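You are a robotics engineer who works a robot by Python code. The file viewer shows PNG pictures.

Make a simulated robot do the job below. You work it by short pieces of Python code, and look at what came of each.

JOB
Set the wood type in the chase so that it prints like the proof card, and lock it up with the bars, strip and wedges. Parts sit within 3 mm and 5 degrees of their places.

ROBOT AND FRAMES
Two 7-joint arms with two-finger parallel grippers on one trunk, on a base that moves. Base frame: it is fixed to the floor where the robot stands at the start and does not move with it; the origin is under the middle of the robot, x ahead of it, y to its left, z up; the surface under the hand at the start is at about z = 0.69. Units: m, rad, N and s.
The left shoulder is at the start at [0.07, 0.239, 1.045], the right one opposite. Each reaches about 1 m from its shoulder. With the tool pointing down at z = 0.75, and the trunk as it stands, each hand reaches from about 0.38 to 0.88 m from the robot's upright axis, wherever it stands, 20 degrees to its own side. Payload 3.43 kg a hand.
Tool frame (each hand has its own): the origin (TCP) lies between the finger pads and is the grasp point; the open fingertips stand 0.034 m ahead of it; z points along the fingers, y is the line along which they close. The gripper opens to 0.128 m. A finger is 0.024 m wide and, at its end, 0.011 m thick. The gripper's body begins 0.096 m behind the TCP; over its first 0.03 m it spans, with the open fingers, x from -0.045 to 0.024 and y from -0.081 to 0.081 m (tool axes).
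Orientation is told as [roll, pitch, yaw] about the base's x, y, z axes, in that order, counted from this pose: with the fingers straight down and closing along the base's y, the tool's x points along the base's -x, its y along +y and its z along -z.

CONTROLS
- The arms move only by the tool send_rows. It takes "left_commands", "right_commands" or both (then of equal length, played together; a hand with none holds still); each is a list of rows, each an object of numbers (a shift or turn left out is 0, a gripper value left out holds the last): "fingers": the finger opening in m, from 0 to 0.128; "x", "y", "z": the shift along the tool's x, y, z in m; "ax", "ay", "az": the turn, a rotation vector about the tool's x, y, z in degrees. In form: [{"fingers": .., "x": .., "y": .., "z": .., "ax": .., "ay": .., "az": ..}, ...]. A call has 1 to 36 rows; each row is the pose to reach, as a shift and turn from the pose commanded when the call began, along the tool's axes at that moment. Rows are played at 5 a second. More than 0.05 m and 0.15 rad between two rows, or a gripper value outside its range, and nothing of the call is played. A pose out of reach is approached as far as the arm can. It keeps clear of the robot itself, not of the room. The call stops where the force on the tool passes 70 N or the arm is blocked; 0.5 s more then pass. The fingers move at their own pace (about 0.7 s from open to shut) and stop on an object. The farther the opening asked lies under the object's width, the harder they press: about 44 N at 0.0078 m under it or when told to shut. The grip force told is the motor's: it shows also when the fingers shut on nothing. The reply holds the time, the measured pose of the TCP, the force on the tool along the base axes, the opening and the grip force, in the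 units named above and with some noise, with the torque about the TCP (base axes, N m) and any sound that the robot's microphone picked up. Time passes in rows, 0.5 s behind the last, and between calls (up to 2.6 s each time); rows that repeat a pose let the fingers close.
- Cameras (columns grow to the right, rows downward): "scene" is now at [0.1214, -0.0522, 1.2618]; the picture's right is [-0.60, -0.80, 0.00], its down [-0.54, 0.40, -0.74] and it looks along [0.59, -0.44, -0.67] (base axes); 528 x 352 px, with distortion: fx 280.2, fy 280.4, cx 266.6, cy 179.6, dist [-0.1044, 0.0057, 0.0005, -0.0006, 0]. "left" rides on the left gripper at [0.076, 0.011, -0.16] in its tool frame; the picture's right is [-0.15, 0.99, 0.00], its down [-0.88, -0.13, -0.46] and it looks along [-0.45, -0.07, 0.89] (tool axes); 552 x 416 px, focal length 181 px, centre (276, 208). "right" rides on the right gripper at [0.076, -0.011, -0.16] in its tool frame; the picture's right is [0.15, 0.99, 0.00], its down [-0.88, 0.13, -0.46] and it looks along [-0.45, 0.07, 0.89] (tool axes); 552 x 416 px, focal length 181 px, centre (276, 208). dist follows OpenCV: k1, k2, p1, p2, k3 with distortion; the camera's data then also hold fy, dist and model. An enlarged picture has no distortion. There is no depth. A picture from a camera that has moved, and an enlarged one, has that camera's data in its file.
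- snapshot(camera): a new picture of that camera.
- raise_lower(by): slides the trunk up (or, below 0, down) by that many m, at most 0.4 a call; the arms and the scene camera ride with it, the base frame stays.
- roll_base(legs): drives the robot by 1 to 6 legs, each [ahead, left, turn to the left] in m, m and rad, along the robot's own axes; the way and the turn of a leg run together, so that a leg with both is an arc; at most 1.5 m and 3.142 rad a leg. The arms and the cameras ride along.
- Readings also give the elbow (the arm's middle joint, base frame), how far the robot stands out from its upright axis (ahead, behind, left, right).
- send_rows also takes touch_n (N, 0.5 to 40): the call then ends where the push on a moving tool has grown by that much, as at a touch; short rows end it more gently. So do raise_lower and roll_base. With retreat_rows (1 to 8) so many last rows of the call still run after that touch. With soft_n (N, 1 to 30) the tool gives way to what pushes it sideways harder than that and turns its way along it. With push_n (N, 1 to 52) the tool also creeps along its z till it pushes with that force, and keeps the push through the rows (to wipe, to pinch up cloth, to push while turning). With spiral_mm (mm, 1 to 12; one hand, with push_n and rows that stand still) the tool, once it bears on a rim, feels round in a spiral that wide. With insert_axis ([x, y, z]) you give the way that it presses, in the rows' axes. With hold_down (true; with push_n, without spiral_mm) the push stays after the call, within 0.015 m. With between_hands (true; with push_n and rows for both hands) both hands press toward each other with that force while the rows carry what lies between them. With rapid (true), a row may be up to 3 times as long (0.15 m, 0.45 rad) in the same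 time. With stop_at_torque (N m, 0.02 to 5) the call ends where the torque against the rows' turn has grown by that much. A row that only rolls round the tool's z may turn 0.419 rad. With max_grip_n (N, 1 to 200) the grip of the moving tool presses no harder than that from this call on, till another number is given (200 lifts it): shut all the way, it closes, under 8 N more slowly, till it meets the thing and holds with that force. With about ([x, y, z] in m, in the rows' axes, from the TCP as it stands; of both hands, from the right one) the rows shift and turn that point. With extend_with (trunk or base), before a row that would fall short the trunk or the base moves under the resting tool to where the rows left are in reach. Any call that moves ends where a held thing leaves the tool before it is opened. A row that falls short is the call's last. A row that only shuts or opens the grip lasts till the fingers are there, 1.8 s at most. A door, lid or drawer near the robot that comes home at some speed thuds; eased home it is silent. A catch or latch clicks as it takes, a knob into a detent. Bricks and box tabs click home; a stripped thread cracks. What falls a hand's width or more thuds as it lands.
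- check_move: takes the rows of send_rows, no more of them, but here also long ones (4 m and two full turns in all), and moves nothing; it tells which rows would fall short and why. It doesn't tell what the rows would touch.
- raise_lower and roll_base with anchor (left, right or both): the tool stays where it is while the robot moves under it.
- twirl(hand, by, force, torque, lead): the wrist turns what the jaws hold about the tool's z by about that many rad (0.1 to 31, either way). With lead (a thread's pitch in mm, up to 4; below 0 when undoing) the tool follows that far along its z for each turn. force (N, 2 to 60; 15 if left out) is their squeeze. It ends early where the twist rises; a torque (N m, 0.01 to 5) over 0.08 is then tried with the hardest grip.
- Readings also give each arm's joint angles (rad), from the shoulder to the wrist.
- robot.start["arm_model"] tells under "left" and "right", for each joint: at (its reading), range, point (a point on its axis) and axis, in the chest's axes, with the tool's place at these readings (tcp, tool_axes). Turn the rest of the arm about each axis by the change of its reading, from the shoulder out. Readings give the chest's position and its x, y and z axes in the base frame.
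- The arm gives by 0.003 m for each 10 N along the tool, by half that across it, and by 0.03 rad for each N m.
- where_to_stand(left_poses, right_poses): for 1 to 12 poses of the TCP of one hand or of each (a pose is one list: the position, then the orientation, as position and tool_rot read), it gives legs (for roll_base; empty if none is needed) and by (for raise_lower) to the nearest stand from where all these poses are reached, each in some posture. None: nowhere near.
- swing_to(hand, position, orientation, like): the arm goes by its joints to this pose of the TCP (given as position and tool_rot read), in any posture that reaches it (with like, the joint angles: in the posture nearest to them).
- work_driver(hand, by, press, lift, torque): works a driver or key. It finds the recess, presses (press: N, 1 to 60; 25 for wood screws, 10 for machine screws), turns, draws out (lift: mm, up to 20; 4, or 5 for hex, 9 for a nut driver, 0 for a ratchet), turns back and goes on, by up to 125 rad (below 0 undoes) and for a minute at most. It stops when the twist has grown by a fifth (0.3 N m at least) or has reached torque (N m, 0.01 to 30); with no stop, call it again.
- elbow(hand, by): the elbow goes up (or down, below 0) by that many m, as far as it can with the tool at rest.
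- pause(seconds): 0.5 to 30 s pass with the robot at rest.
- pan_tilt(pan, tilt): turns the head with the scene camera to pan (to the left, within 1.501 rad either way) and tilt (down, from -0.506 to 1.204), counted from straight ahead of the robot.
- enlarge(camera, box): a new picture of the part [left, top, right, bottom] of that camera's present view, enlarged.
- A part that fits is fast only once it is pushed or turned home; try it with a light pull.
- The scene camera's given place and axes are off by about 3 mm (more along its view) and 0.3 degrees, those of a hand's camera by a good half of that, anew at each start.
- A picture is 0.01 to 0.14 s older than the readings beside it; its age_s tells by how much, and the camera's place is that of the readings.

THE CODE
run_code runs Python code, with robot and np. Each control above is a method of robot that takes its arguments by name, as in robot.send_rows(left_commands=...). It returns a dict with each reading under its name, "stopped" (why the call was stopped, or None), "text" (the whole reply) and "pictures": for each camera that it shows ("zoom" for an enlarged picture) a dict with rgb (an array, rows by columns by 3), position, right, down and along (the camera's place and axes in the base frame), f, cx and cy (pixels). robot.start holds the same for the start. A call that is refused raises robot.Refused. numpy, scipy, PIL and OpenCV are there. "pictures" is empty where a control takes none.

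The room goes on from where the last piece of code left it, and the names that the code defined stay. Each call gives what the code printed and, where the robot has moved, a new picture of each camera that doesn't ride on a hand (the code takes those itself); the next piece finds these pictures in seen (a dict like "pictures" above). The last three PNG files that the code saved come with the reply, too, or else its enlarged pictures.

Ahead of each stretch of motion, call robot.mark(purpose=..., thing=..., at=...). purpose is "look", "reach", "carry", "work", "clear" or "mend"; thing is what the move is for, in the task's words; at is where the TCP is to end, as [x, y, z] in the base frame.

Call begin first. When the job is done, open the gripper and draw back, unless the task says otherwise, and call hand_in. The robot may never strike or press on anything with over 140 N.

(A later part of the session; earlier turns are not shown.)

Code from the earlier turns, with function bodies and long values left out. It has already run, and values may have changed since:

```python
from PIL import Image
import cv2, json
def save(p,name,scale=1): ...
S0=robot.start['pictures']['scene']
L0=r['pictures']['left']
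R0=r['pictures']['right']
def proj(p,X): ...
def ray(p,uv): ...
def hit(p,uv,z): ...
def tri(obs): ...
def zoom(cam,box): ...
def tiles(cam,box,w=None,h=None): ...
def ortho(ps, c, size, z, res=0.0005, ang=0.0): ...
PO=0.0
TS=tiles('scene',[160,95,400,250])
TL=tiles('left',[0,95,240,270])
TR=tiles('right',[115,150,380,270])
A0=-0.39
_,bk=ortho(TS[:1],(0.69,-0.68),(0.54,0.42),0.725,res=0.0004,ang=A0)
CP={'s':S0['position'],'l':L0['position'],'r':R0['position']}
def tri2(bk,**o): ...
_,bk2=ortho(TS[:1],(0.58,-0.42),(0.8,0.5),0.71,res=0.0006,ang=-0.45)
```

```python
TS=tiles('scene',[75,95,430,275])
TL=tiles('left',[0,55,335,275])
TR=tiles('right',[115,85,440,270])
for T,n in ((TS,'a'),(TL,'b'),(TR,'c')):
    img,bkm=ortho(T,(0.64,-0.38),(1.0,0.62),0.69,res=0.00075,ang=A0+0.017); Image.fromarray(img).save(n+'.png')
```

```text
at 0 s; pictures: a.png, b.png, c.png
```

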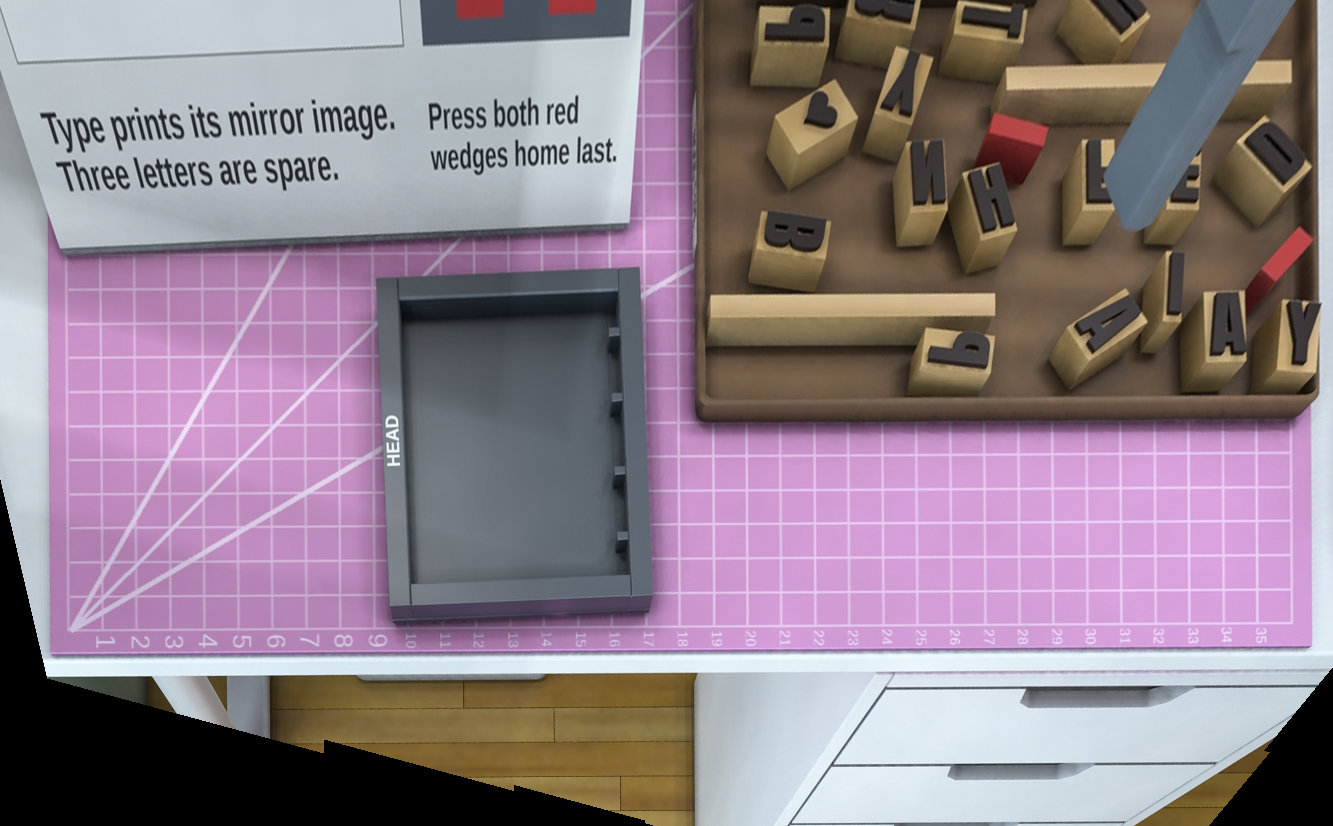

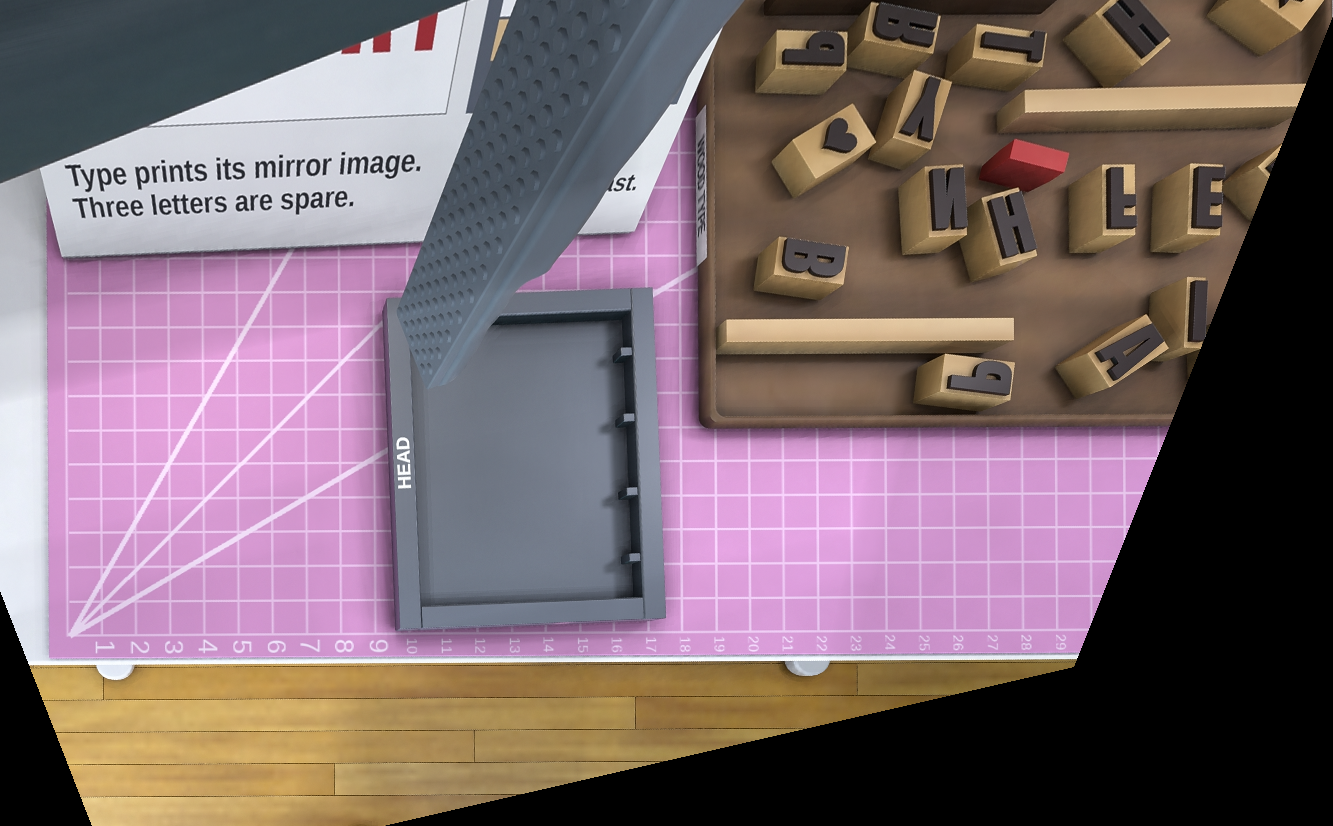

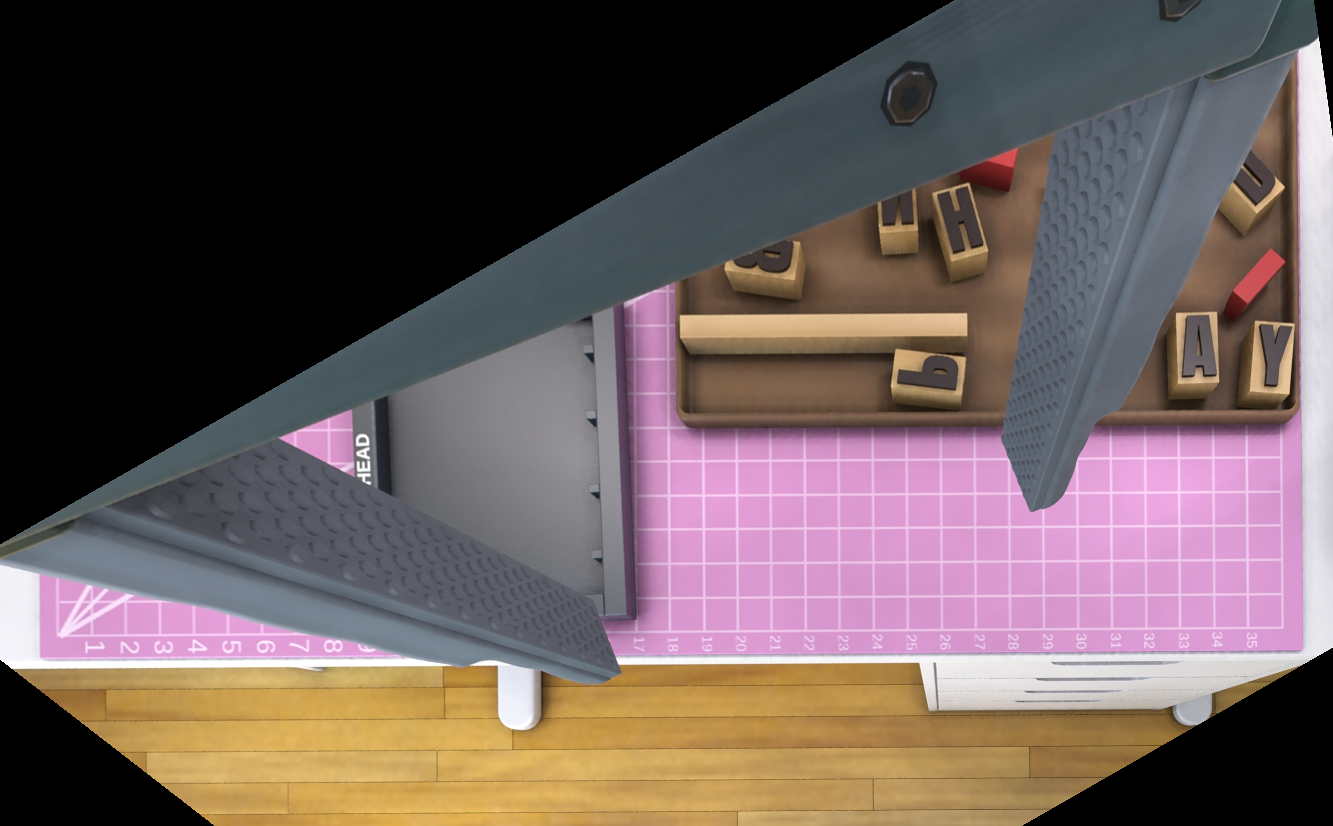

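```python
from scipy.spatial.transform import Rotation as Rot
from scipy.optimize import least_squares
G=0.0254
def Rz(a): return np.array([[np.cos(a),-np.sin(a),0],[np.sin(a),np.cos(a),0],[0,0,1]])
# mat frame: X along the numbers, Y away from the robot, Z up, origin at grid (0,0) on the mat's top
o=bkm(68,633); e=bkm(1290,626)
MAT={'o':np.array([o[0],o[1],0.692]),'a':np.arctan2(e[1]-o[1],e[0]-o[0])}
print(MAT)
def m2b(X,M=None): M=M or MAT; return np.asarray(X,float)@Rz(M['a']).T+M['o']
def b2m(X,M=None): M=M or MAT; return (np.asarray(X,float)-M['o'])@Rz(M['a'])
def cam2m(p,M=None):
    M=M or MAT
    q=dict(p); q['position']=b2m(p['position'],M)
    for k in('right','down','along'): q[k]=p[k]@Rz(M['a'])
    Rm=np.stack([q['right'],q['down'],q['along']],1); U,_,Vt=np.linalg.svd(Rm); Rm=U@Vt
    q['right'],q['down'],q['along']=Rm.T
    return q
def setpose(ps,pos,Rm):
    out=[]
    for p in ps:
        q=dict(p); q['position']=pos; q['right'],q['down'],q['along']=Rm.T; out.append(q)
    return out
def camR(p): return np.stack([p['right'],p['down'],p['along']],1)
def orthom(ps,x0,x1,y0,y1,z,res):
    return ortho(ps,((x0+x1)/2,(y0+y1)/2),(x1-x0+1e-9,y1-y0+1e-9),z,res,np.pi/2)
def gridpts(ps,search=0.009,res=0.0004,thr=0.8,rng=(-0.02,0.94,-0.02,0.62)):
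    img,bk=orthom(ps,*rng,0.0,res)
    f=img.astype(np.float32); g=f[...,1]
    pink=((f[...,0]-f[...,1]>6)&(f[...,2]-f[...,1]>6)&(f[...,0]>110)).astype(np.float32)
    h=int(0.008/res); s=int(search/res)
    t=np.arange(-h,h+1)*res; ln=np.exp(-t**2/(2*0.0008**2)); T=np.maximum(ln[None,:],ln[:,None]).astype(np.float32)
    out=[]; H,W=g.shape; c0=bk(0,0)
    for i in range(1,36):
        for j in range(1,24):
            u=(i*G-c0[0])/res; v=(c0[1]-j*G)/res; ui,vi=int(round(u)),int(round(v))
            if ui-h-s<0 or vi-h-s<0 or ui+h+s>=W or vi+h+s>=H: continue
            win=g[vi-h-s:vi+h+s+1,ui-h-s:ui+h+s+1]
            if win.std()<1: continue
            cc=cv2.matchTemplate(win,T,cv2.TM_CCOEFF_NORMED); _,mx,_,(a,b)=cv2.minMaxLoc(cc)
            if mx<thr or a in(0,2*s) or b in(0,2*s): continue
            uu,vv=ui-s+a,vi-s+b
            if pink[vv-h:vv+h+1,uu-h:uu+h+1].mean()<0.85: continue
            da=(cc[b,a-1]-cc[b,a+1])/(2*(cc[b,a-1]-2*mx+cc[b,a+1])); db=(cc[b-1,a]-cc[b+1,a])/(2*(cc[b-1,a]-2*mx+cc[b+1,a]))
            out.append((i*G,j*G,*bk(uu+da,vv+db)[:2],mx))
    return np.array(out)
def fitcam(ps,search=0.009,iters=2,prior=(0.004,0.006),verbose=True,**kw):
    p0=ps[0]['position'].copy(); R0_=camR(ps[0]); cur=ps
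    for it in range(iters):
        g=gridpts(cur,search if it==0 else 0.002,**kw)
        if len(g)<6: print('few grid points',len(g)); return cur,None
        P=np.c_[g[:,:2],np.zeros(len(g))]; Q=np.c_[g[:,2:4],np.zeros(len(g))]
        d=(Q-cur[0]['position'])@camR(cur[0])
        def res_(x):
            pos=p0+x[:3]; Rm=Rot.from_rotvec(x[3:]).as_matrix()@R0_
            w=d@Rm.T; X=pos+w*(-pos[2]/w[:,2:3])
            return np.r_[((X-P)[:,:2]/0.0001).ravel(),x[:3]/prior[0],x[3:]/prior[1]]
        s=least_squares(res_,np.zeros(6),loss='soft_l1',x_scale=1e-3)
        cur=setpose(ps,p0+s.x[:3],Rot.from_rotvec(s.x[3:]).as_matrix()@R0_)
    rr=s.fun[:-6]*0.1
    if verbose: print('n',len(g),'rms mm',np.round([np.sqrt((rr**2).mean()),np.median(abs(rr))],3),'dpos mm',np.round(s.x[:3]*1000,2),'drot deg',np.round(np.degrees(s.x[3:]),3))
    return cur,s.x
MS,xs=fitcam([cam2m(p) for p in TS]); ML,xl=fitcam([cam2m(p) for p in TL]); MR,xr=fitcam([cam2m(p) for p in TR])
```

```text
{'o': array([0.64992057, 0.09813737, 0.692     ]), 'a': np.float64(-1.9380680752102175)}
n 154 rms mm [0.166 0.119] dpos mm [-0.24  0.61  2.31] drot deg [-0.198  0.047  0.024]
n 126 rms mm [0.18  0.106] dpos mm [-1.2   3.37 -1.71] drot deg [-0.177 -0.06  -0.007]
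n 88 rms mm [0.171 0.107] dpos mm [6.25 3.63 0.55] drot deg [-0.236  0.111 -0.021]
at 0 s; pictures: none, as the robot has not moved
```

```python
def zsweep(A,B,box,zs,res=0.00025):
    out=[]
    for z in zs:
        a,_=orthom(A,*box,z,res); b,_=orthom(B,*box,z,res)
        def gm(i):
            g=cv2.GaussianBlur(i.astype(np.float32).mean(2),(0,0),1.2); return np.stack([cv2.Sobel(g,-1,1,0),cv2.Sobel(g,-1,0,1)])
        ga,gb=gm(a),gm(b); out.append((ga*gb).sum()/np.sqrt((ga**2).sum()*(gb**2).sum()))
    return np.array(out)
for T,n in ((MS,'a'),(ML,'b'),(MR,'c')):
    img,bkt=orthom(T,0.46,0.94,0.15,0.54,0.031,0.0004); Image.fromarray(img).save(n+'.png')
print(bkt(0,0))
```

```text
[0.46  0.54  0.031]
at 0 s; pictures: a.png, b.png, c.png
```

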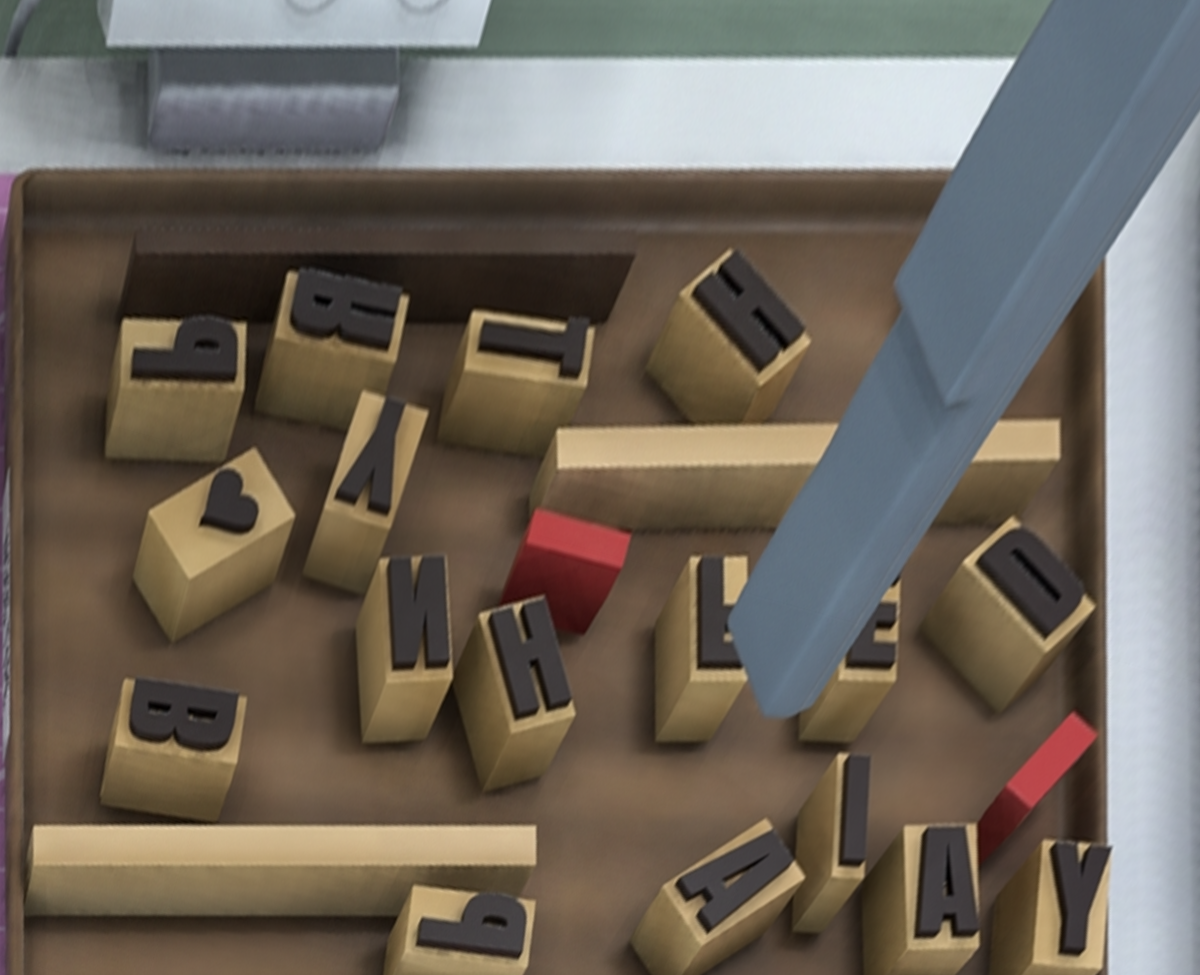

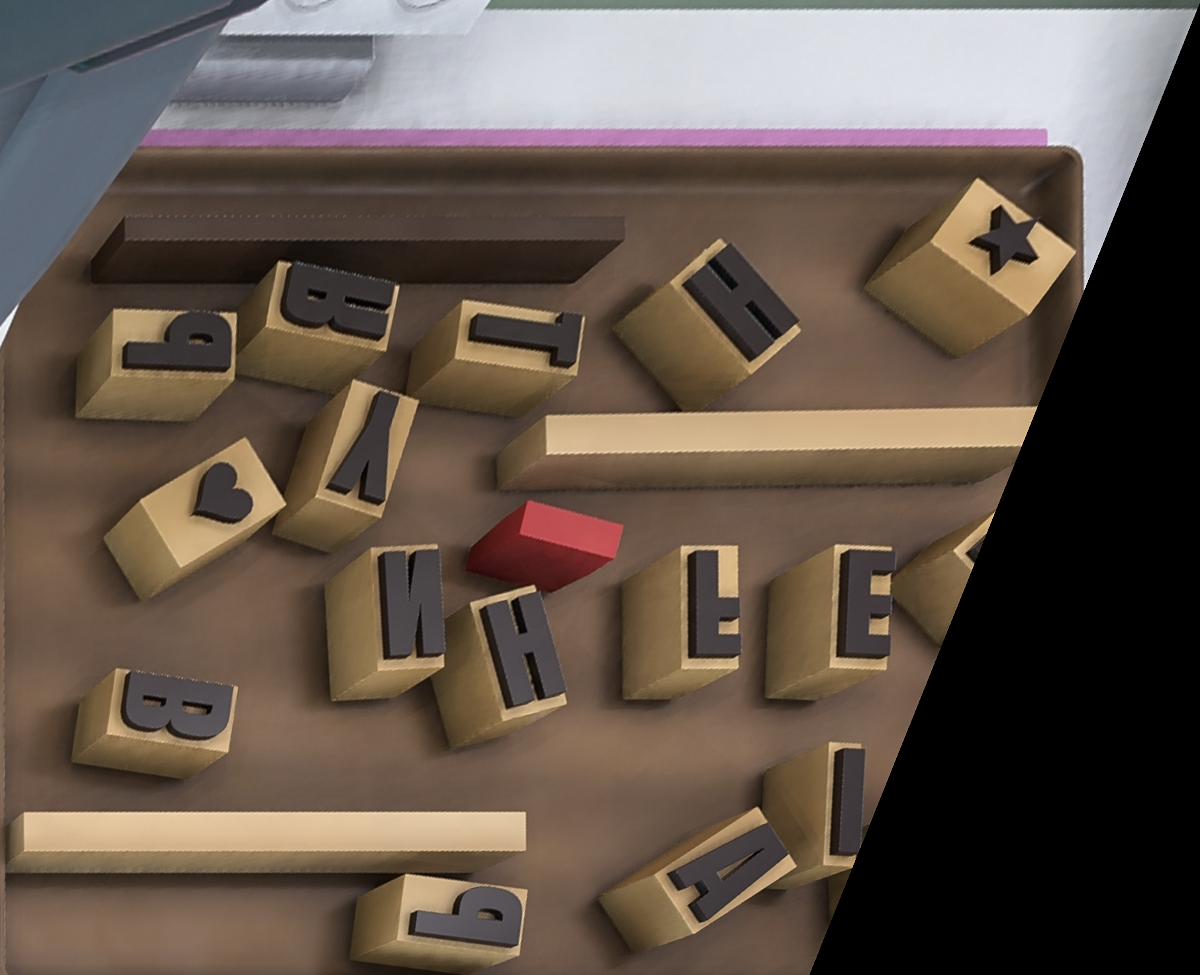

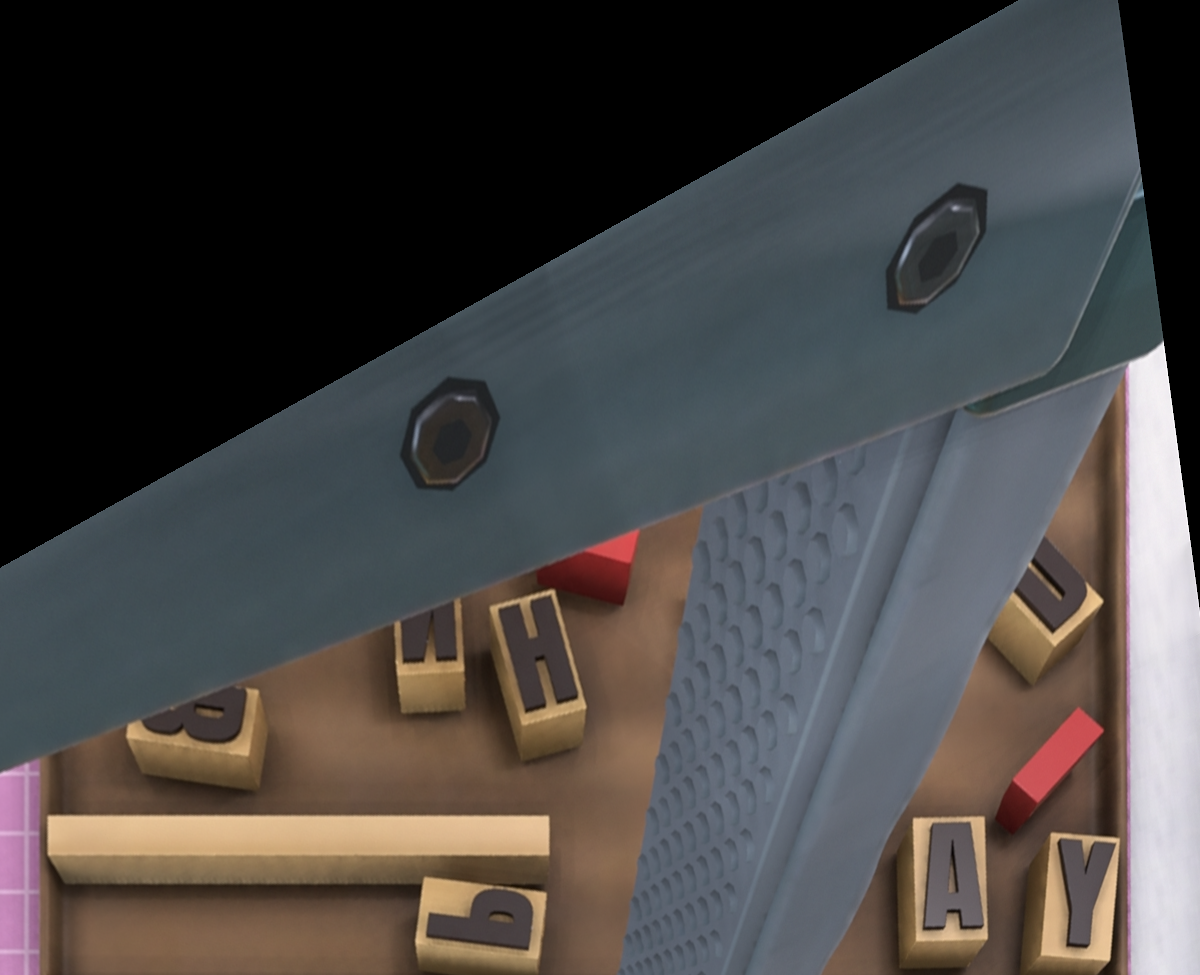

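```python
CP={'s':MS[0]['position'],'l':ML[0]['position'],'r':MR[0]['position']}
np.set_printoptions(suppress=True,linewidth=160,legacy='1.25')
print(CP)
print('bar',tri2(bkt,s=(33,826),l=(23,813),r=(48,816)),tri2(bkt,s=(536,825),l=(526,812),r=(549,816)))
print('bar bottom',tri2(bkt,s=(25,914),l=(6,873),r=(65,884)))
print('P2',tri2(bkt,s=(414,885),l=(407,874),r=(423,877)),tri2(bkt,s=(535,900),l=(527,889),r=(546,892)))
print('H2',tri2(bkt,s=(541,596),l=(535,587),r=(554,590)))
print('H2 bottom',tri2(bkt,s=(484,792),l=(452,749),r=(523,761)))
print('H2 face',tri2(bkt,s=(515,717),l=(508,706),r=(526,711)))
print('wedge1',tri2(bkt,s=(630,533),l=(623,525)),tri2(bkt,s=(537,509),l=(528,501)),'w2',tri2(bkt,s=(1097,735),r=(1103,730)))
print('wedge1 bottom',tri2(bkt,s=(583,634),r=(622,604)))
print('strip',tri2(bkt,s=(636,231),l=(625,217)),tri2(bkt,s=(136,231),l=(125,217)))
print('bar2',tri2(bkt,s=(559,428),l=(547,415)))
print('P1',tri2(bkt,s=(121,319),l=(114,309)),tri2(bkt,s=(106,458),l=(76,418)))
for T,n in ((MS,'a'),(ML,'b'),(MR,'c')):
    img,bkc=orthom(T,0.22,0.46,-0.01,0.28,0.02,0.00025); Image.fromarray(img).save(n+'.png')
```

```text
{'s': array([ 0.32984691, -0.438681  ,  0.57211162]), 'l': array([ 0.13425807, -0.04172079,  0.50469305]), 'r': array([ 0.66121501, -0.10763558,  0.48364738])}
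bar (array([0.4755, 0.2198, 0.0222]), [0.2, 0.2, 0.1]) (array([0.6798, 0.2197, 0.0227]), [0.2, 0.0, 0.2])
bar bottom (array([0.477 , 0.2013, 0.0082]), [1.1, 1.1, 0.2])
P2 (array([0.6289, 0.1932, 0.025 ]), [0.2, 0.2, 0.1]) (array([0.6785, 0.1877, 0.0241]), [0.2, 0.1, 0.2])
H2 (array([0.6814, 0.3103, 0.0243]), [0.8, 0.3, 0.6])
H2 bottom (array([0.6697, 0.2564, 0.0039]), [0.1, 0.2, 0.2])
H2 face (array([0.6704, 0.2615, 0.0243]), [0.3, 0.3, 0.5])
wedge1 (array([0.7157, 0.3342, 0.0257]), [0.0, 0.0]) (array([0.6784, 0.3448, 0.0249]), [0.2, 0.2]) w2 (array([0.9035, 0.2516, 0.0265]), [0.1, 0.1])
wedge1 bottom (array([0.7117, 0.3231, 0.0035]), [0.1, 0.1])
strip (array([0.7209, 0.4626, 0.0219]), [0.1, 0.1]) (array([0.5176, 0.4633, 0.0214]), [0.0, 0.0])
bar2 (array([0.6894, 0.3821, 0.022 ]), [0.1, 0.1])
P1 (array([0.5105, 0.4225, 0.0246]), [0.1, 0.1]) (array([0.511 , 0.3968, 0.0037]), [0.1, 0.1])
at 0 s; pictures: a.png, b.png, c.png
```

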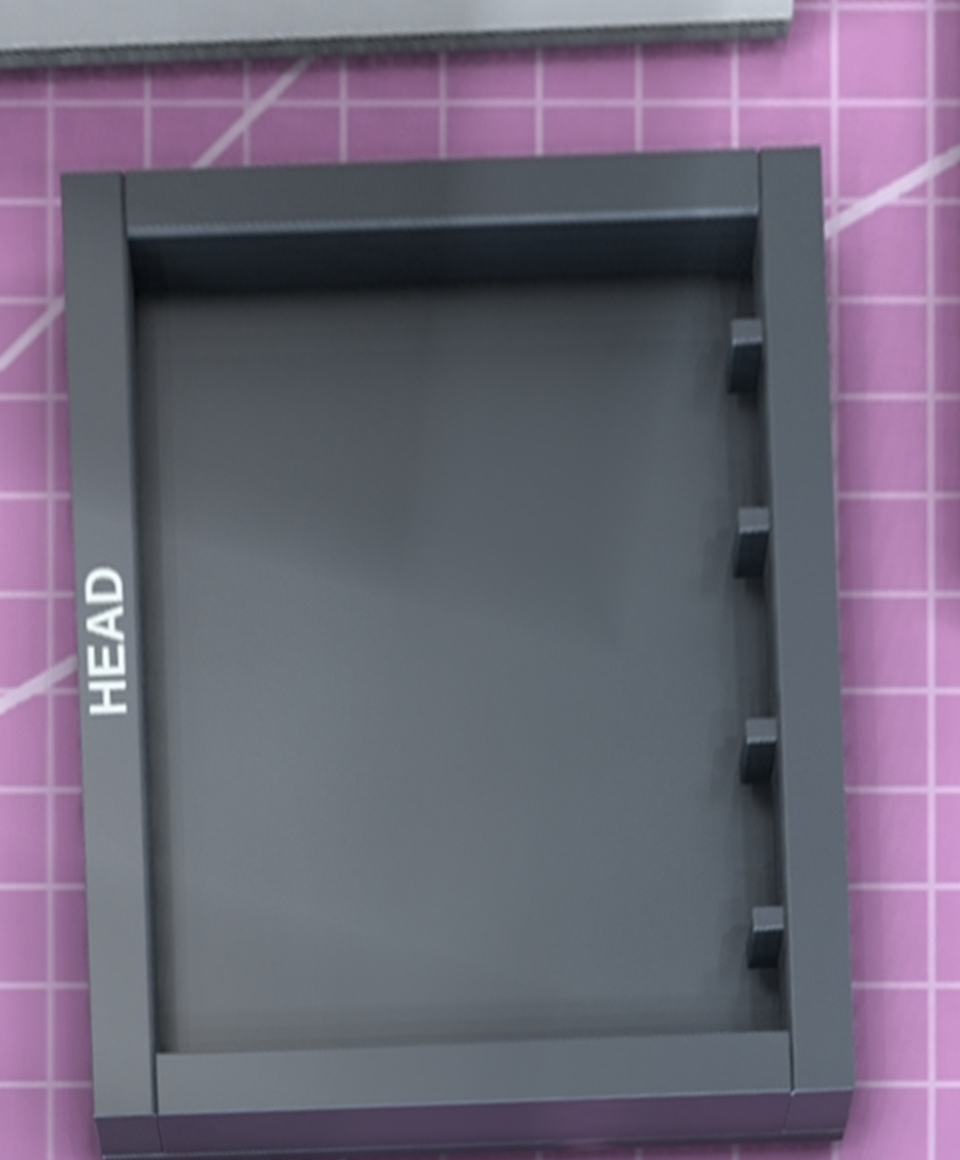

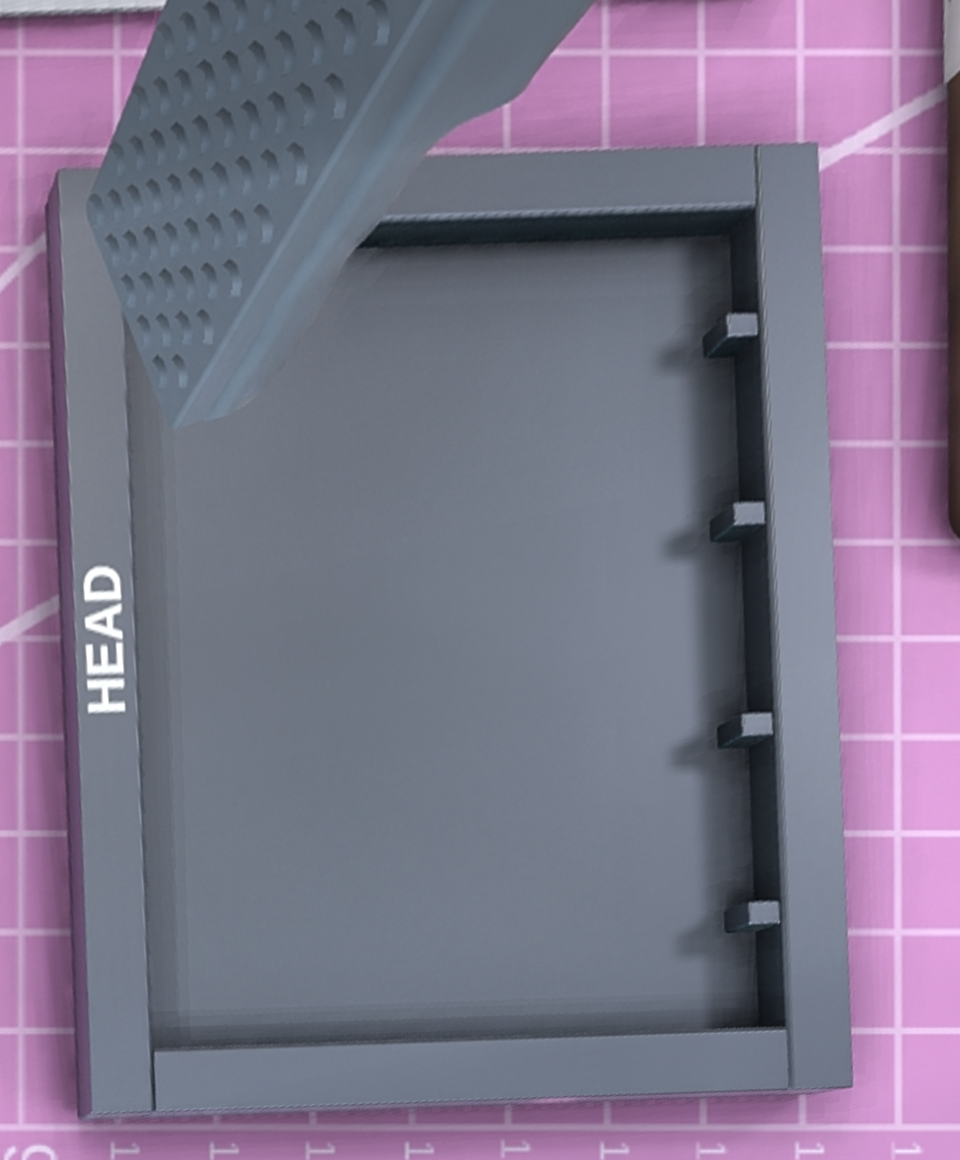

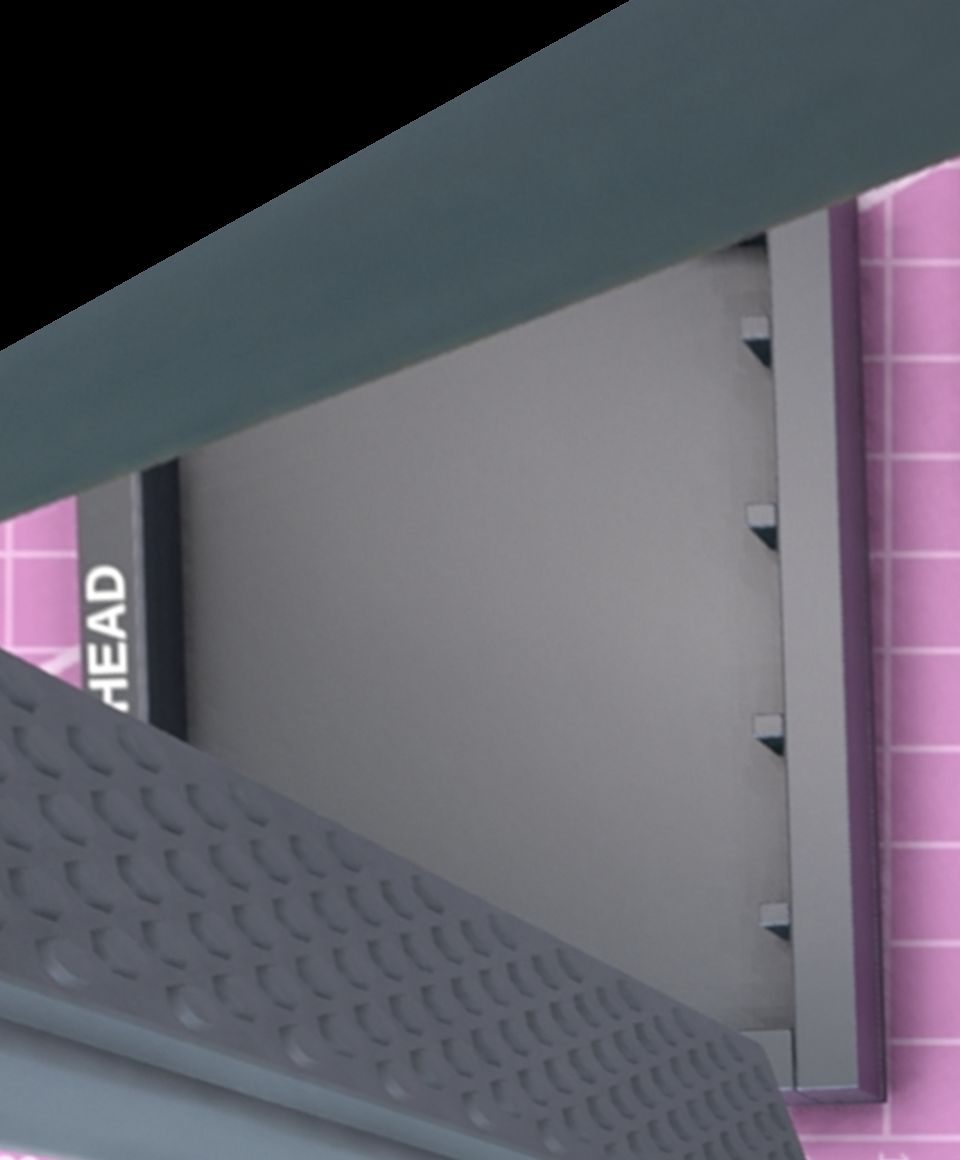

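```python
mS=setpose([S0],MS[0]['position'],camR(MS[0]))[0]; mL=setpose([L0],ML[0]['position'],camR(ML[0]))[0]; mR=setpose([R0],MR[0]['position'],camR(MR[0]))[0]
print('robot in mat',b2m([0,0,0]), np.degrees(-MAT['a']))
zf=-0.692
print('drawer bottom corners',hit(mS,(307,309),zf),hit(mS,(388,285),zf))
print('foot mid (scene)',hit(mS,(136,352),zf+0.03),'foot right',hit(mS,(397,287),zf+0.02))
print('foot from right cam',hit(mR,(364,190),zf+0.03),hit(mR,(191,85),zf+0.03))
print('foot from left cam',hit(mL,(312,130),zf+0.03),hit(mL,(97,76),zf+0.03))
print('base outline',[np.round(hit(mR,np.array(u)/2,zf+0.05),3) for u in((642,150),(690,245),(800,252),(905,180))])
print('card',hit(mS,(101,183),0),hit(mS,(233,156),0))
# card top: vertical plane through its right edge
for uv in ((216,63),(76,84)):
    d=ray(mS,uv); print([np.round(mS['position']+d*(z-mS['position'][2])/d[2],3) for z in(0.2,0.22,0.24,0.26)])
print('desk edge',hit(mS,(200,253),0),hit(mS,(400,200),0))
img,_=orthom([mR],-0.2,1.3,-1.0,0.3,zf+0.03,0.0015); Image.fromarray(img).save('a.png')
img,_=orthom([mS],-0.2,1.3,-1.0,0.3,zf+0.03,0.0015); Image.fromarray(img).save('b.png')
save(zoom('scene',[280,180,440,320]),'c.png',2)
```

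```text
robot in mat [ 0.32495992 -0.57133943 -0.692     ] 111.04312111858847
drawer bottom corners [ 0.64484268  0.01059667 -0.692     ] [ 1.06682292  0.00465006 -0.692     ]
foot mid (scene) [-0.09747081  0.00336671 -0.662     ] foot right [ 1.09189299 -0.02507737 -0.672     ]
foot from right cam [-0.0834999  -0.01668761 -0.662     ] [ 1.11798317 -0.01883096 -0.662     ]
foot from left cam [-0.09064972 -0.01986605 -0.662     ] [ 1.09717698 -0.02281872 -0.662     ]
base outline [array([ 0.548, -0.387, -0.642]), array([ 0.301, -0.275, -0.642]), array([ 0.016, -0.416, -0.642]), array([-0.093, -0.676, -0.642])]
card [-0.00159448  0.28627532  0.        ] [0.42033569 0.30678596 0.        ]
[array([0.429, 0.631, 0.2  ]), array([0.424, 0.574, 0.22 ]), array([0.418, 0.516, 0.24 ]), array([0.413, 0.459, 0.26 ])]
[array([-0.073,  0.611,  0.2  ]), array([-0.051,  0.554,  0.22 ]), array([-0.029,  0.498,  0.24 ]), array([-0.008,  0.442,  0.26 ])]
desk edge [ 0.27591805 -0.04235165  0.        ] [ 0.84372065 -0.02128839  0.        ]
at 0 s; pictures: a.png, b.png, c.png
```

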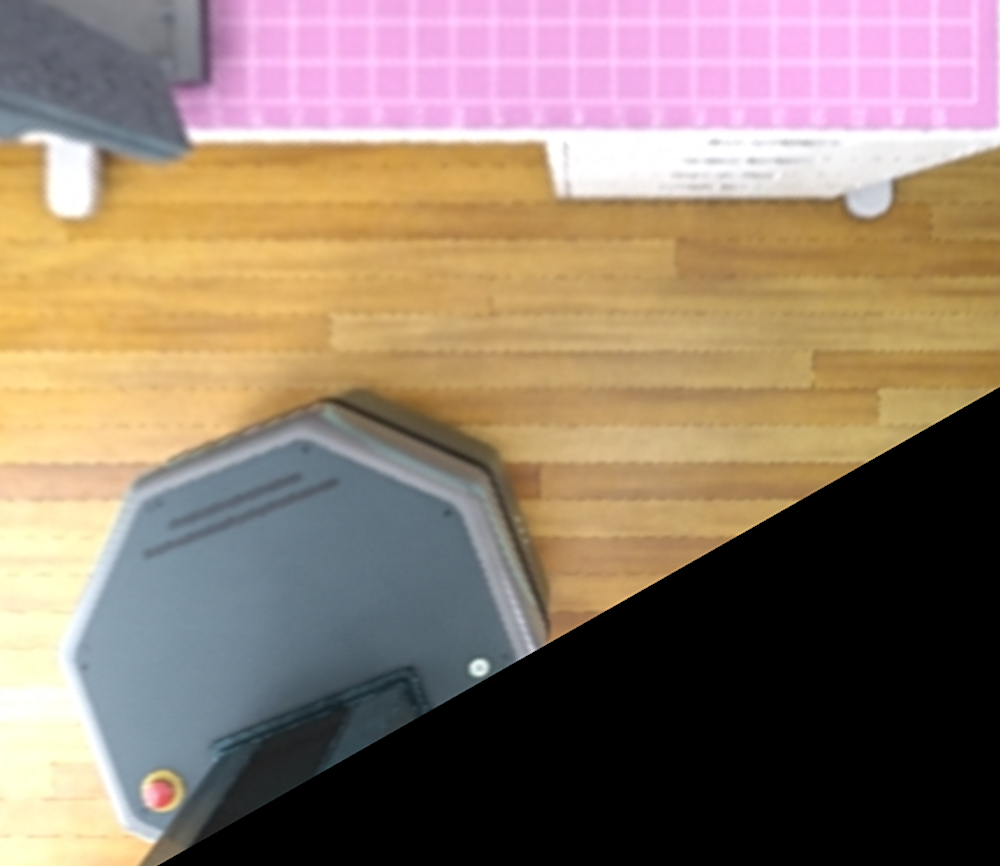

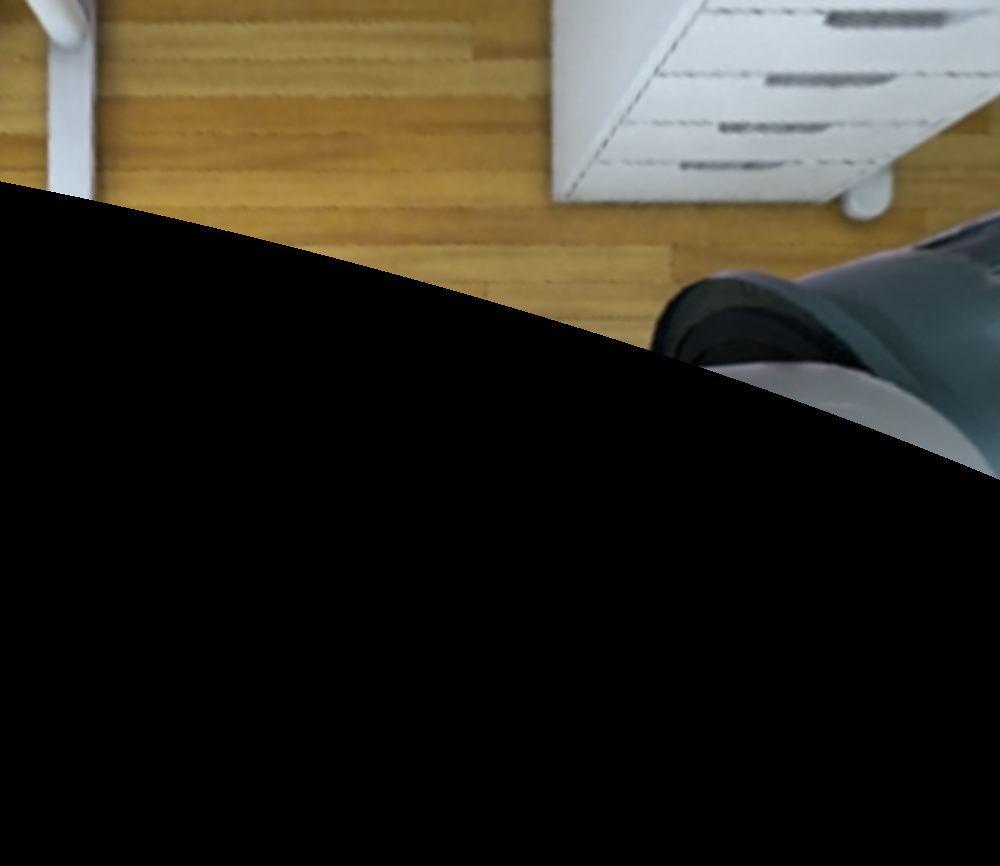

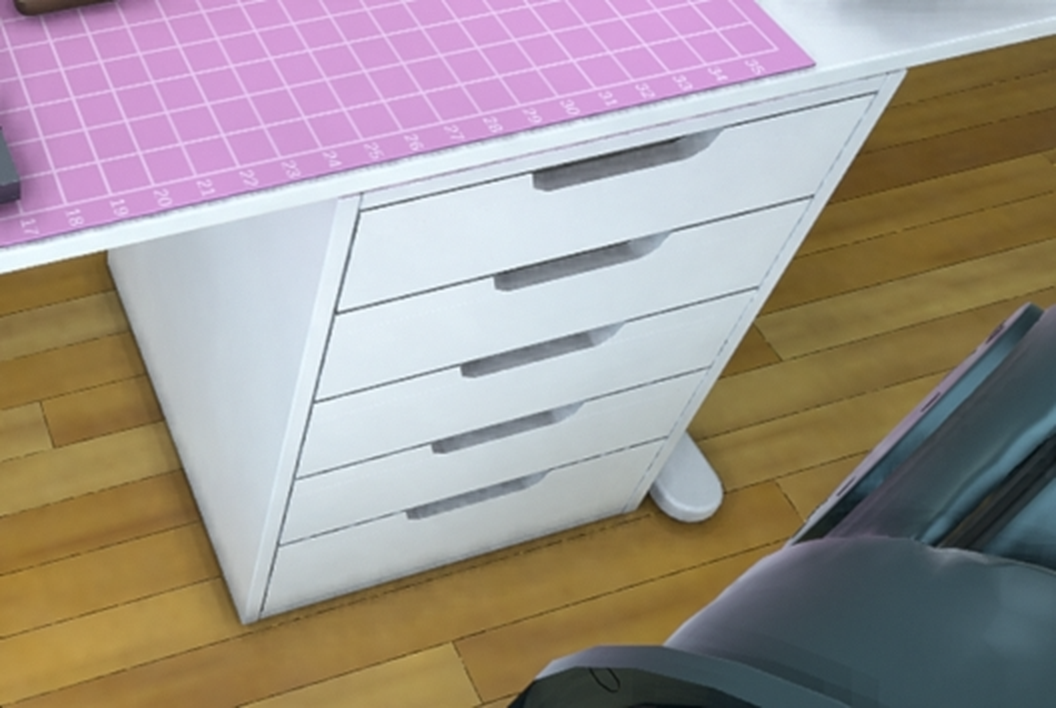

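```python
from scipy.ndimage import map_coordinates, gaussian_filter1d
def sample(ps,X,ch=None):
    acc=np.zeros(X.shape[:-1]+(3,)); ws=np.zeros(X.shape[:-1])
    for p in ps:
        uv=proj(p,X).astype(np.float32); h,w=p['rgb'].shape[:2]
        m=np.minimum(np.minimum(uv[...,0],w-1-uv[...,0]),np.minimum(uv[...,1],h-1-uv[...,1])).clip(0,30)
        if m.max()<=0: continue
        im=cv2.remap(p['rgb'].astype(np.float32),uv[...,0]-0.5,uv[...,1]-0.5,cv2.INTER_LINEAR)
        acc+=im*m[...,None]; ws+=m
    return acc/np.maximum(ws,1e-6)[...,None], ws>0
def rect_edges(r):
    x,y,a,L,W=r; u=np.array([np.cos(a),np.sin(a)]); v=np.array([-u[1],u[0]]); c=np.array([x,y])
    return [(c+u*L/2,u,v,W),(c-u*L/2,-u,v,W),(c+v*W/2,v,u,L),(c-v*W/2,-v,u,L)]
def edge_obs(ps,c,n,t,ln,z,srch,sign=1,chan=None,nseg=None,minG=4,step=0.00005,sig=0.00025):
    nseg=nseg or max(3,int(ln/0.005)); ss=np.arange(-srch-0.001,srch+0.001,step)
    ts=np.linspace(-ln/2+0.001,ln/2-0.001,nseg*8)
    P=c+ts[:,None,None]*t+ss[None,:,None]*n
    I,ok=sample(ps,np.concatenate([P,np.full(P.shape[:2]+(1,),z)],-1))
    I=I@(np.array([0.5,0.5,0.0]) if chan is None else np.array(chan))
    out=[]
    for k in range(nseg):
        if not ok[k*8:k*8+8].all(): continue
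        g=-gaussian_filter1d(I[k*8:k*8+8].mean(0),sig/step,order=1)*(0.0005/step)
        g=abs(g) if sign==0 else g*sign
        m=abs(ss)<=srch; i=np.argmax(np.where(m,g,-1e9))
        if g[i]<minG or abs(ss[i])>srch-1.5*step: continue
        out.append((c+ts[k*8:k*8+8].mean()*t+ss[i]*n,g[i]))
    return out
def fitrect(views,r0,z,fixL=None,fixW=None,srchs=(0.0025,0.0012,0.0008),edges=(0,1,2,3),**kw):
    r=np.array(r0,float)
    for srch in srchs:
        ob=[]
        for ps in views:
            for k,(c,n,t,ln) in enumerate(rect_edges(r)):
                if k in edges: ob+=[(k,p,g) for p,g in edge_obs(ps,c,n,t,ln,z,srch,**kw)]
        rp=r.copy()
        def f(x):
            E=rect_edges(x); e=[((p-E[k][0])@E[k][1])/0.00015 for k,p,g in ob]
            e+=[(x[3]-(fixL or rp[3]))/(1e-5 if fixL else 0.003),(x[4]-(fixW or rp[4]))/(1e-5 if fixW else 0.003),(x[0]-rp[0])/0.003,(x[1]-rp[1])/0.003,(x[2]-rp[2])/0.1]
            return np.array(e)
        if fixL: r[3]=fixL
        if fixW: r[4]=fixW
        s=least_squares(f,r,loss='soft_l1',x_scale=[1e-3,1e-3,0.03,1e-3,1e-3]); s=least_squares(f,s.x,loss='cauchy',x_scale=[1e-3,1e-3,0.03,1e-3,1e-3]); r=s.x
    e=s.fun[:len(ob)]*0.15; ks=np.array([k for k,_,_ in ob])
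    info=[int(((ks==k)&(abs(e)<0.3)).sum()) for k in range(4)],len(ob)
    return r,info
def corners(r):
    x,y,a,L,W=r; u=np.array([np.cos(a),np.sin(a)]); v=np.array([-u[1],u[0]]); c=np.array([x,y])
    return np.array([c+u*L/2+v*W/2,c-u*L/2+v*W/2,c-u*L/2-v*W/2,c+u*L/2-v*W/2])
def overlay(ps,box,z,res,rects,name,arrow=True):
    img,bk=orthom(ps,*box,z,res); img=img.copy(); c0=bk(0,0)
    px=lambda P:np.round(np.stack([(P[...,0]-c0[0])/res,(c0[1]-P[...,1])/res],-1)*16).astype(np.int32)
    for k,r in rects.items():
        cv2.polylines(img,[px(corners(r))],True,(0,255,0),1,cv2.LINE_AA,4)
        if arrow:
            tip=np.array(r[:2])+np.array([np.cos(r[2]),np.sin(r[2])])*(r[3]/2+0.003)
            cv2.circle(img,tuple(px(tip).tolist()),48,(0,255,255),-1,cv2.LINE_AA,4)
    if name: Image.fromarray(img).save(name)
    return img
def from_px(cam,uv,z):
    X=bkt(*uv); c=CP[cam]; return (c+(X-c)*(z-c[2])/(X[2]-c[2]))[:2]
ZT=0.0245
init={ # camera, centre px (in the z=0.031 views), glyph-up deg, width
'P1':('l',(175,341),0,.026),'R':('l',(334,305),168,.028),'T':('l',(519,338),-7,.024),'H1':('l',(738,307),-50,.028),
'star':('l',(1003,246),143,.03),'heart':('l',(212,503),30,.031),'Y1':('l',(367,449),-107,.027),'N':('l',(411,610),90,.027),
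'H2':('l',(518,657),105,.028),'F':('l',(711,607),90,.023),'E':('l',(861,607),90,.023),'B':('l',(173,711),172,.028),
'P2':('l',(463,915),-7,.026),'A1':('l',(724,869),33,.029),'I':('s',(851,816),90,.014),'A2':('r',(949,879),90,.029),'Y2':('r',(1081,896),86,.027),'D':('s',(1030,588),132,.028)}
PARTS={}
for k,(cam,uv,a,w) in init.items():
    V=[ML,MS]
    if k=='star' or k in('F','E'): V=[ML]
    if k in('A2','Y2','D'): V=[MS,MR]
    r,info=fitrect(V,[*from_px(cam,uv,ZT),np.radians(a),0.05,w],ZT); PARTS[k]=r
    print(k,np.round(r[:2],4),round(np.degrees(r[2]),1),np.round(r[3:]*1000,1),info)
overlay(ML,(0.46,0.94,0.14,0.5),ZT,0.00035,PARTS,'a.png'); overlay(MS,(0.46,0.94,0.14,0.5),ZT,0.00035,PARTS,'b.png');
```

```text
P1 [0.5353 0.4084] -1.8 [50.9 27.4] ([5, 5, 14, 10], 44)
R [0.5998 0.4244] 168.3 [50.4 28.6] ([5, 5, 13, 8], 40)
T [0.6751 0.4111] -8.1 [50.1 24.1] ([4, 5, 16, 11], 53)
H1 [0.763  0.4233] -48.6 [50.1 27.5] ([5, 5, 3, 13], 30)
star [0.8711 0.4483] 143.5 [50.2 32.3] ([6, 6, 10, 10], 32)
heart [0.5509 0.3442] 30.9 [50.2 32.8] ([7, 12, 12, 10], 63)
Y1 [0.6132 0.3662] -107.9 [50.1 28.1] ([6, 7, 10, 12], 54)
N [0.63   0.3019] 93.1 [50.  27.7] ([7, 5, 5, 12], 42)
H2 [0.6751 0.2832] 105.5 [50.7 28.3] ([10, 5, 20, 4], 45)
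F [0.752  0.3019] 90.4 [50.  23.2] ([4, 4, 9, 7], 24)
E [0.8133 0.302 ] 87.7 [50.  23.2] ([4, 4, 10, 7], 25)
B [0.5344 0.2603] 171.5 [50.4 27.7] ([10, 5, 14, 5], 47)
P2 [0.6517 0.177 ] -7.4 [50.2 27.5] ([10, 10, 17, 9], 50)
A1 [0.7586 0.1951] 33.2 [50.4 29.2] ([7, 9, 20, 20], 59)
I [0.8058 0.2217] 87.3 [50.5 13.1] ([4, 3, 20, 2], 32)
A2 [0.8425 0.1929] 91.5 [50.1 29.3] ([6, 10, 20, 17], 58)
Y2 [0.8954 0.1857] 85.4 [50.2 28.2] ([5, 9, 20, 15], 54)
D [0.878  0.3153] 132.4 [50.3 27.6] ([5, 9, 15, 2], 36)
at 0 s; pictures: a.png, b.png
```

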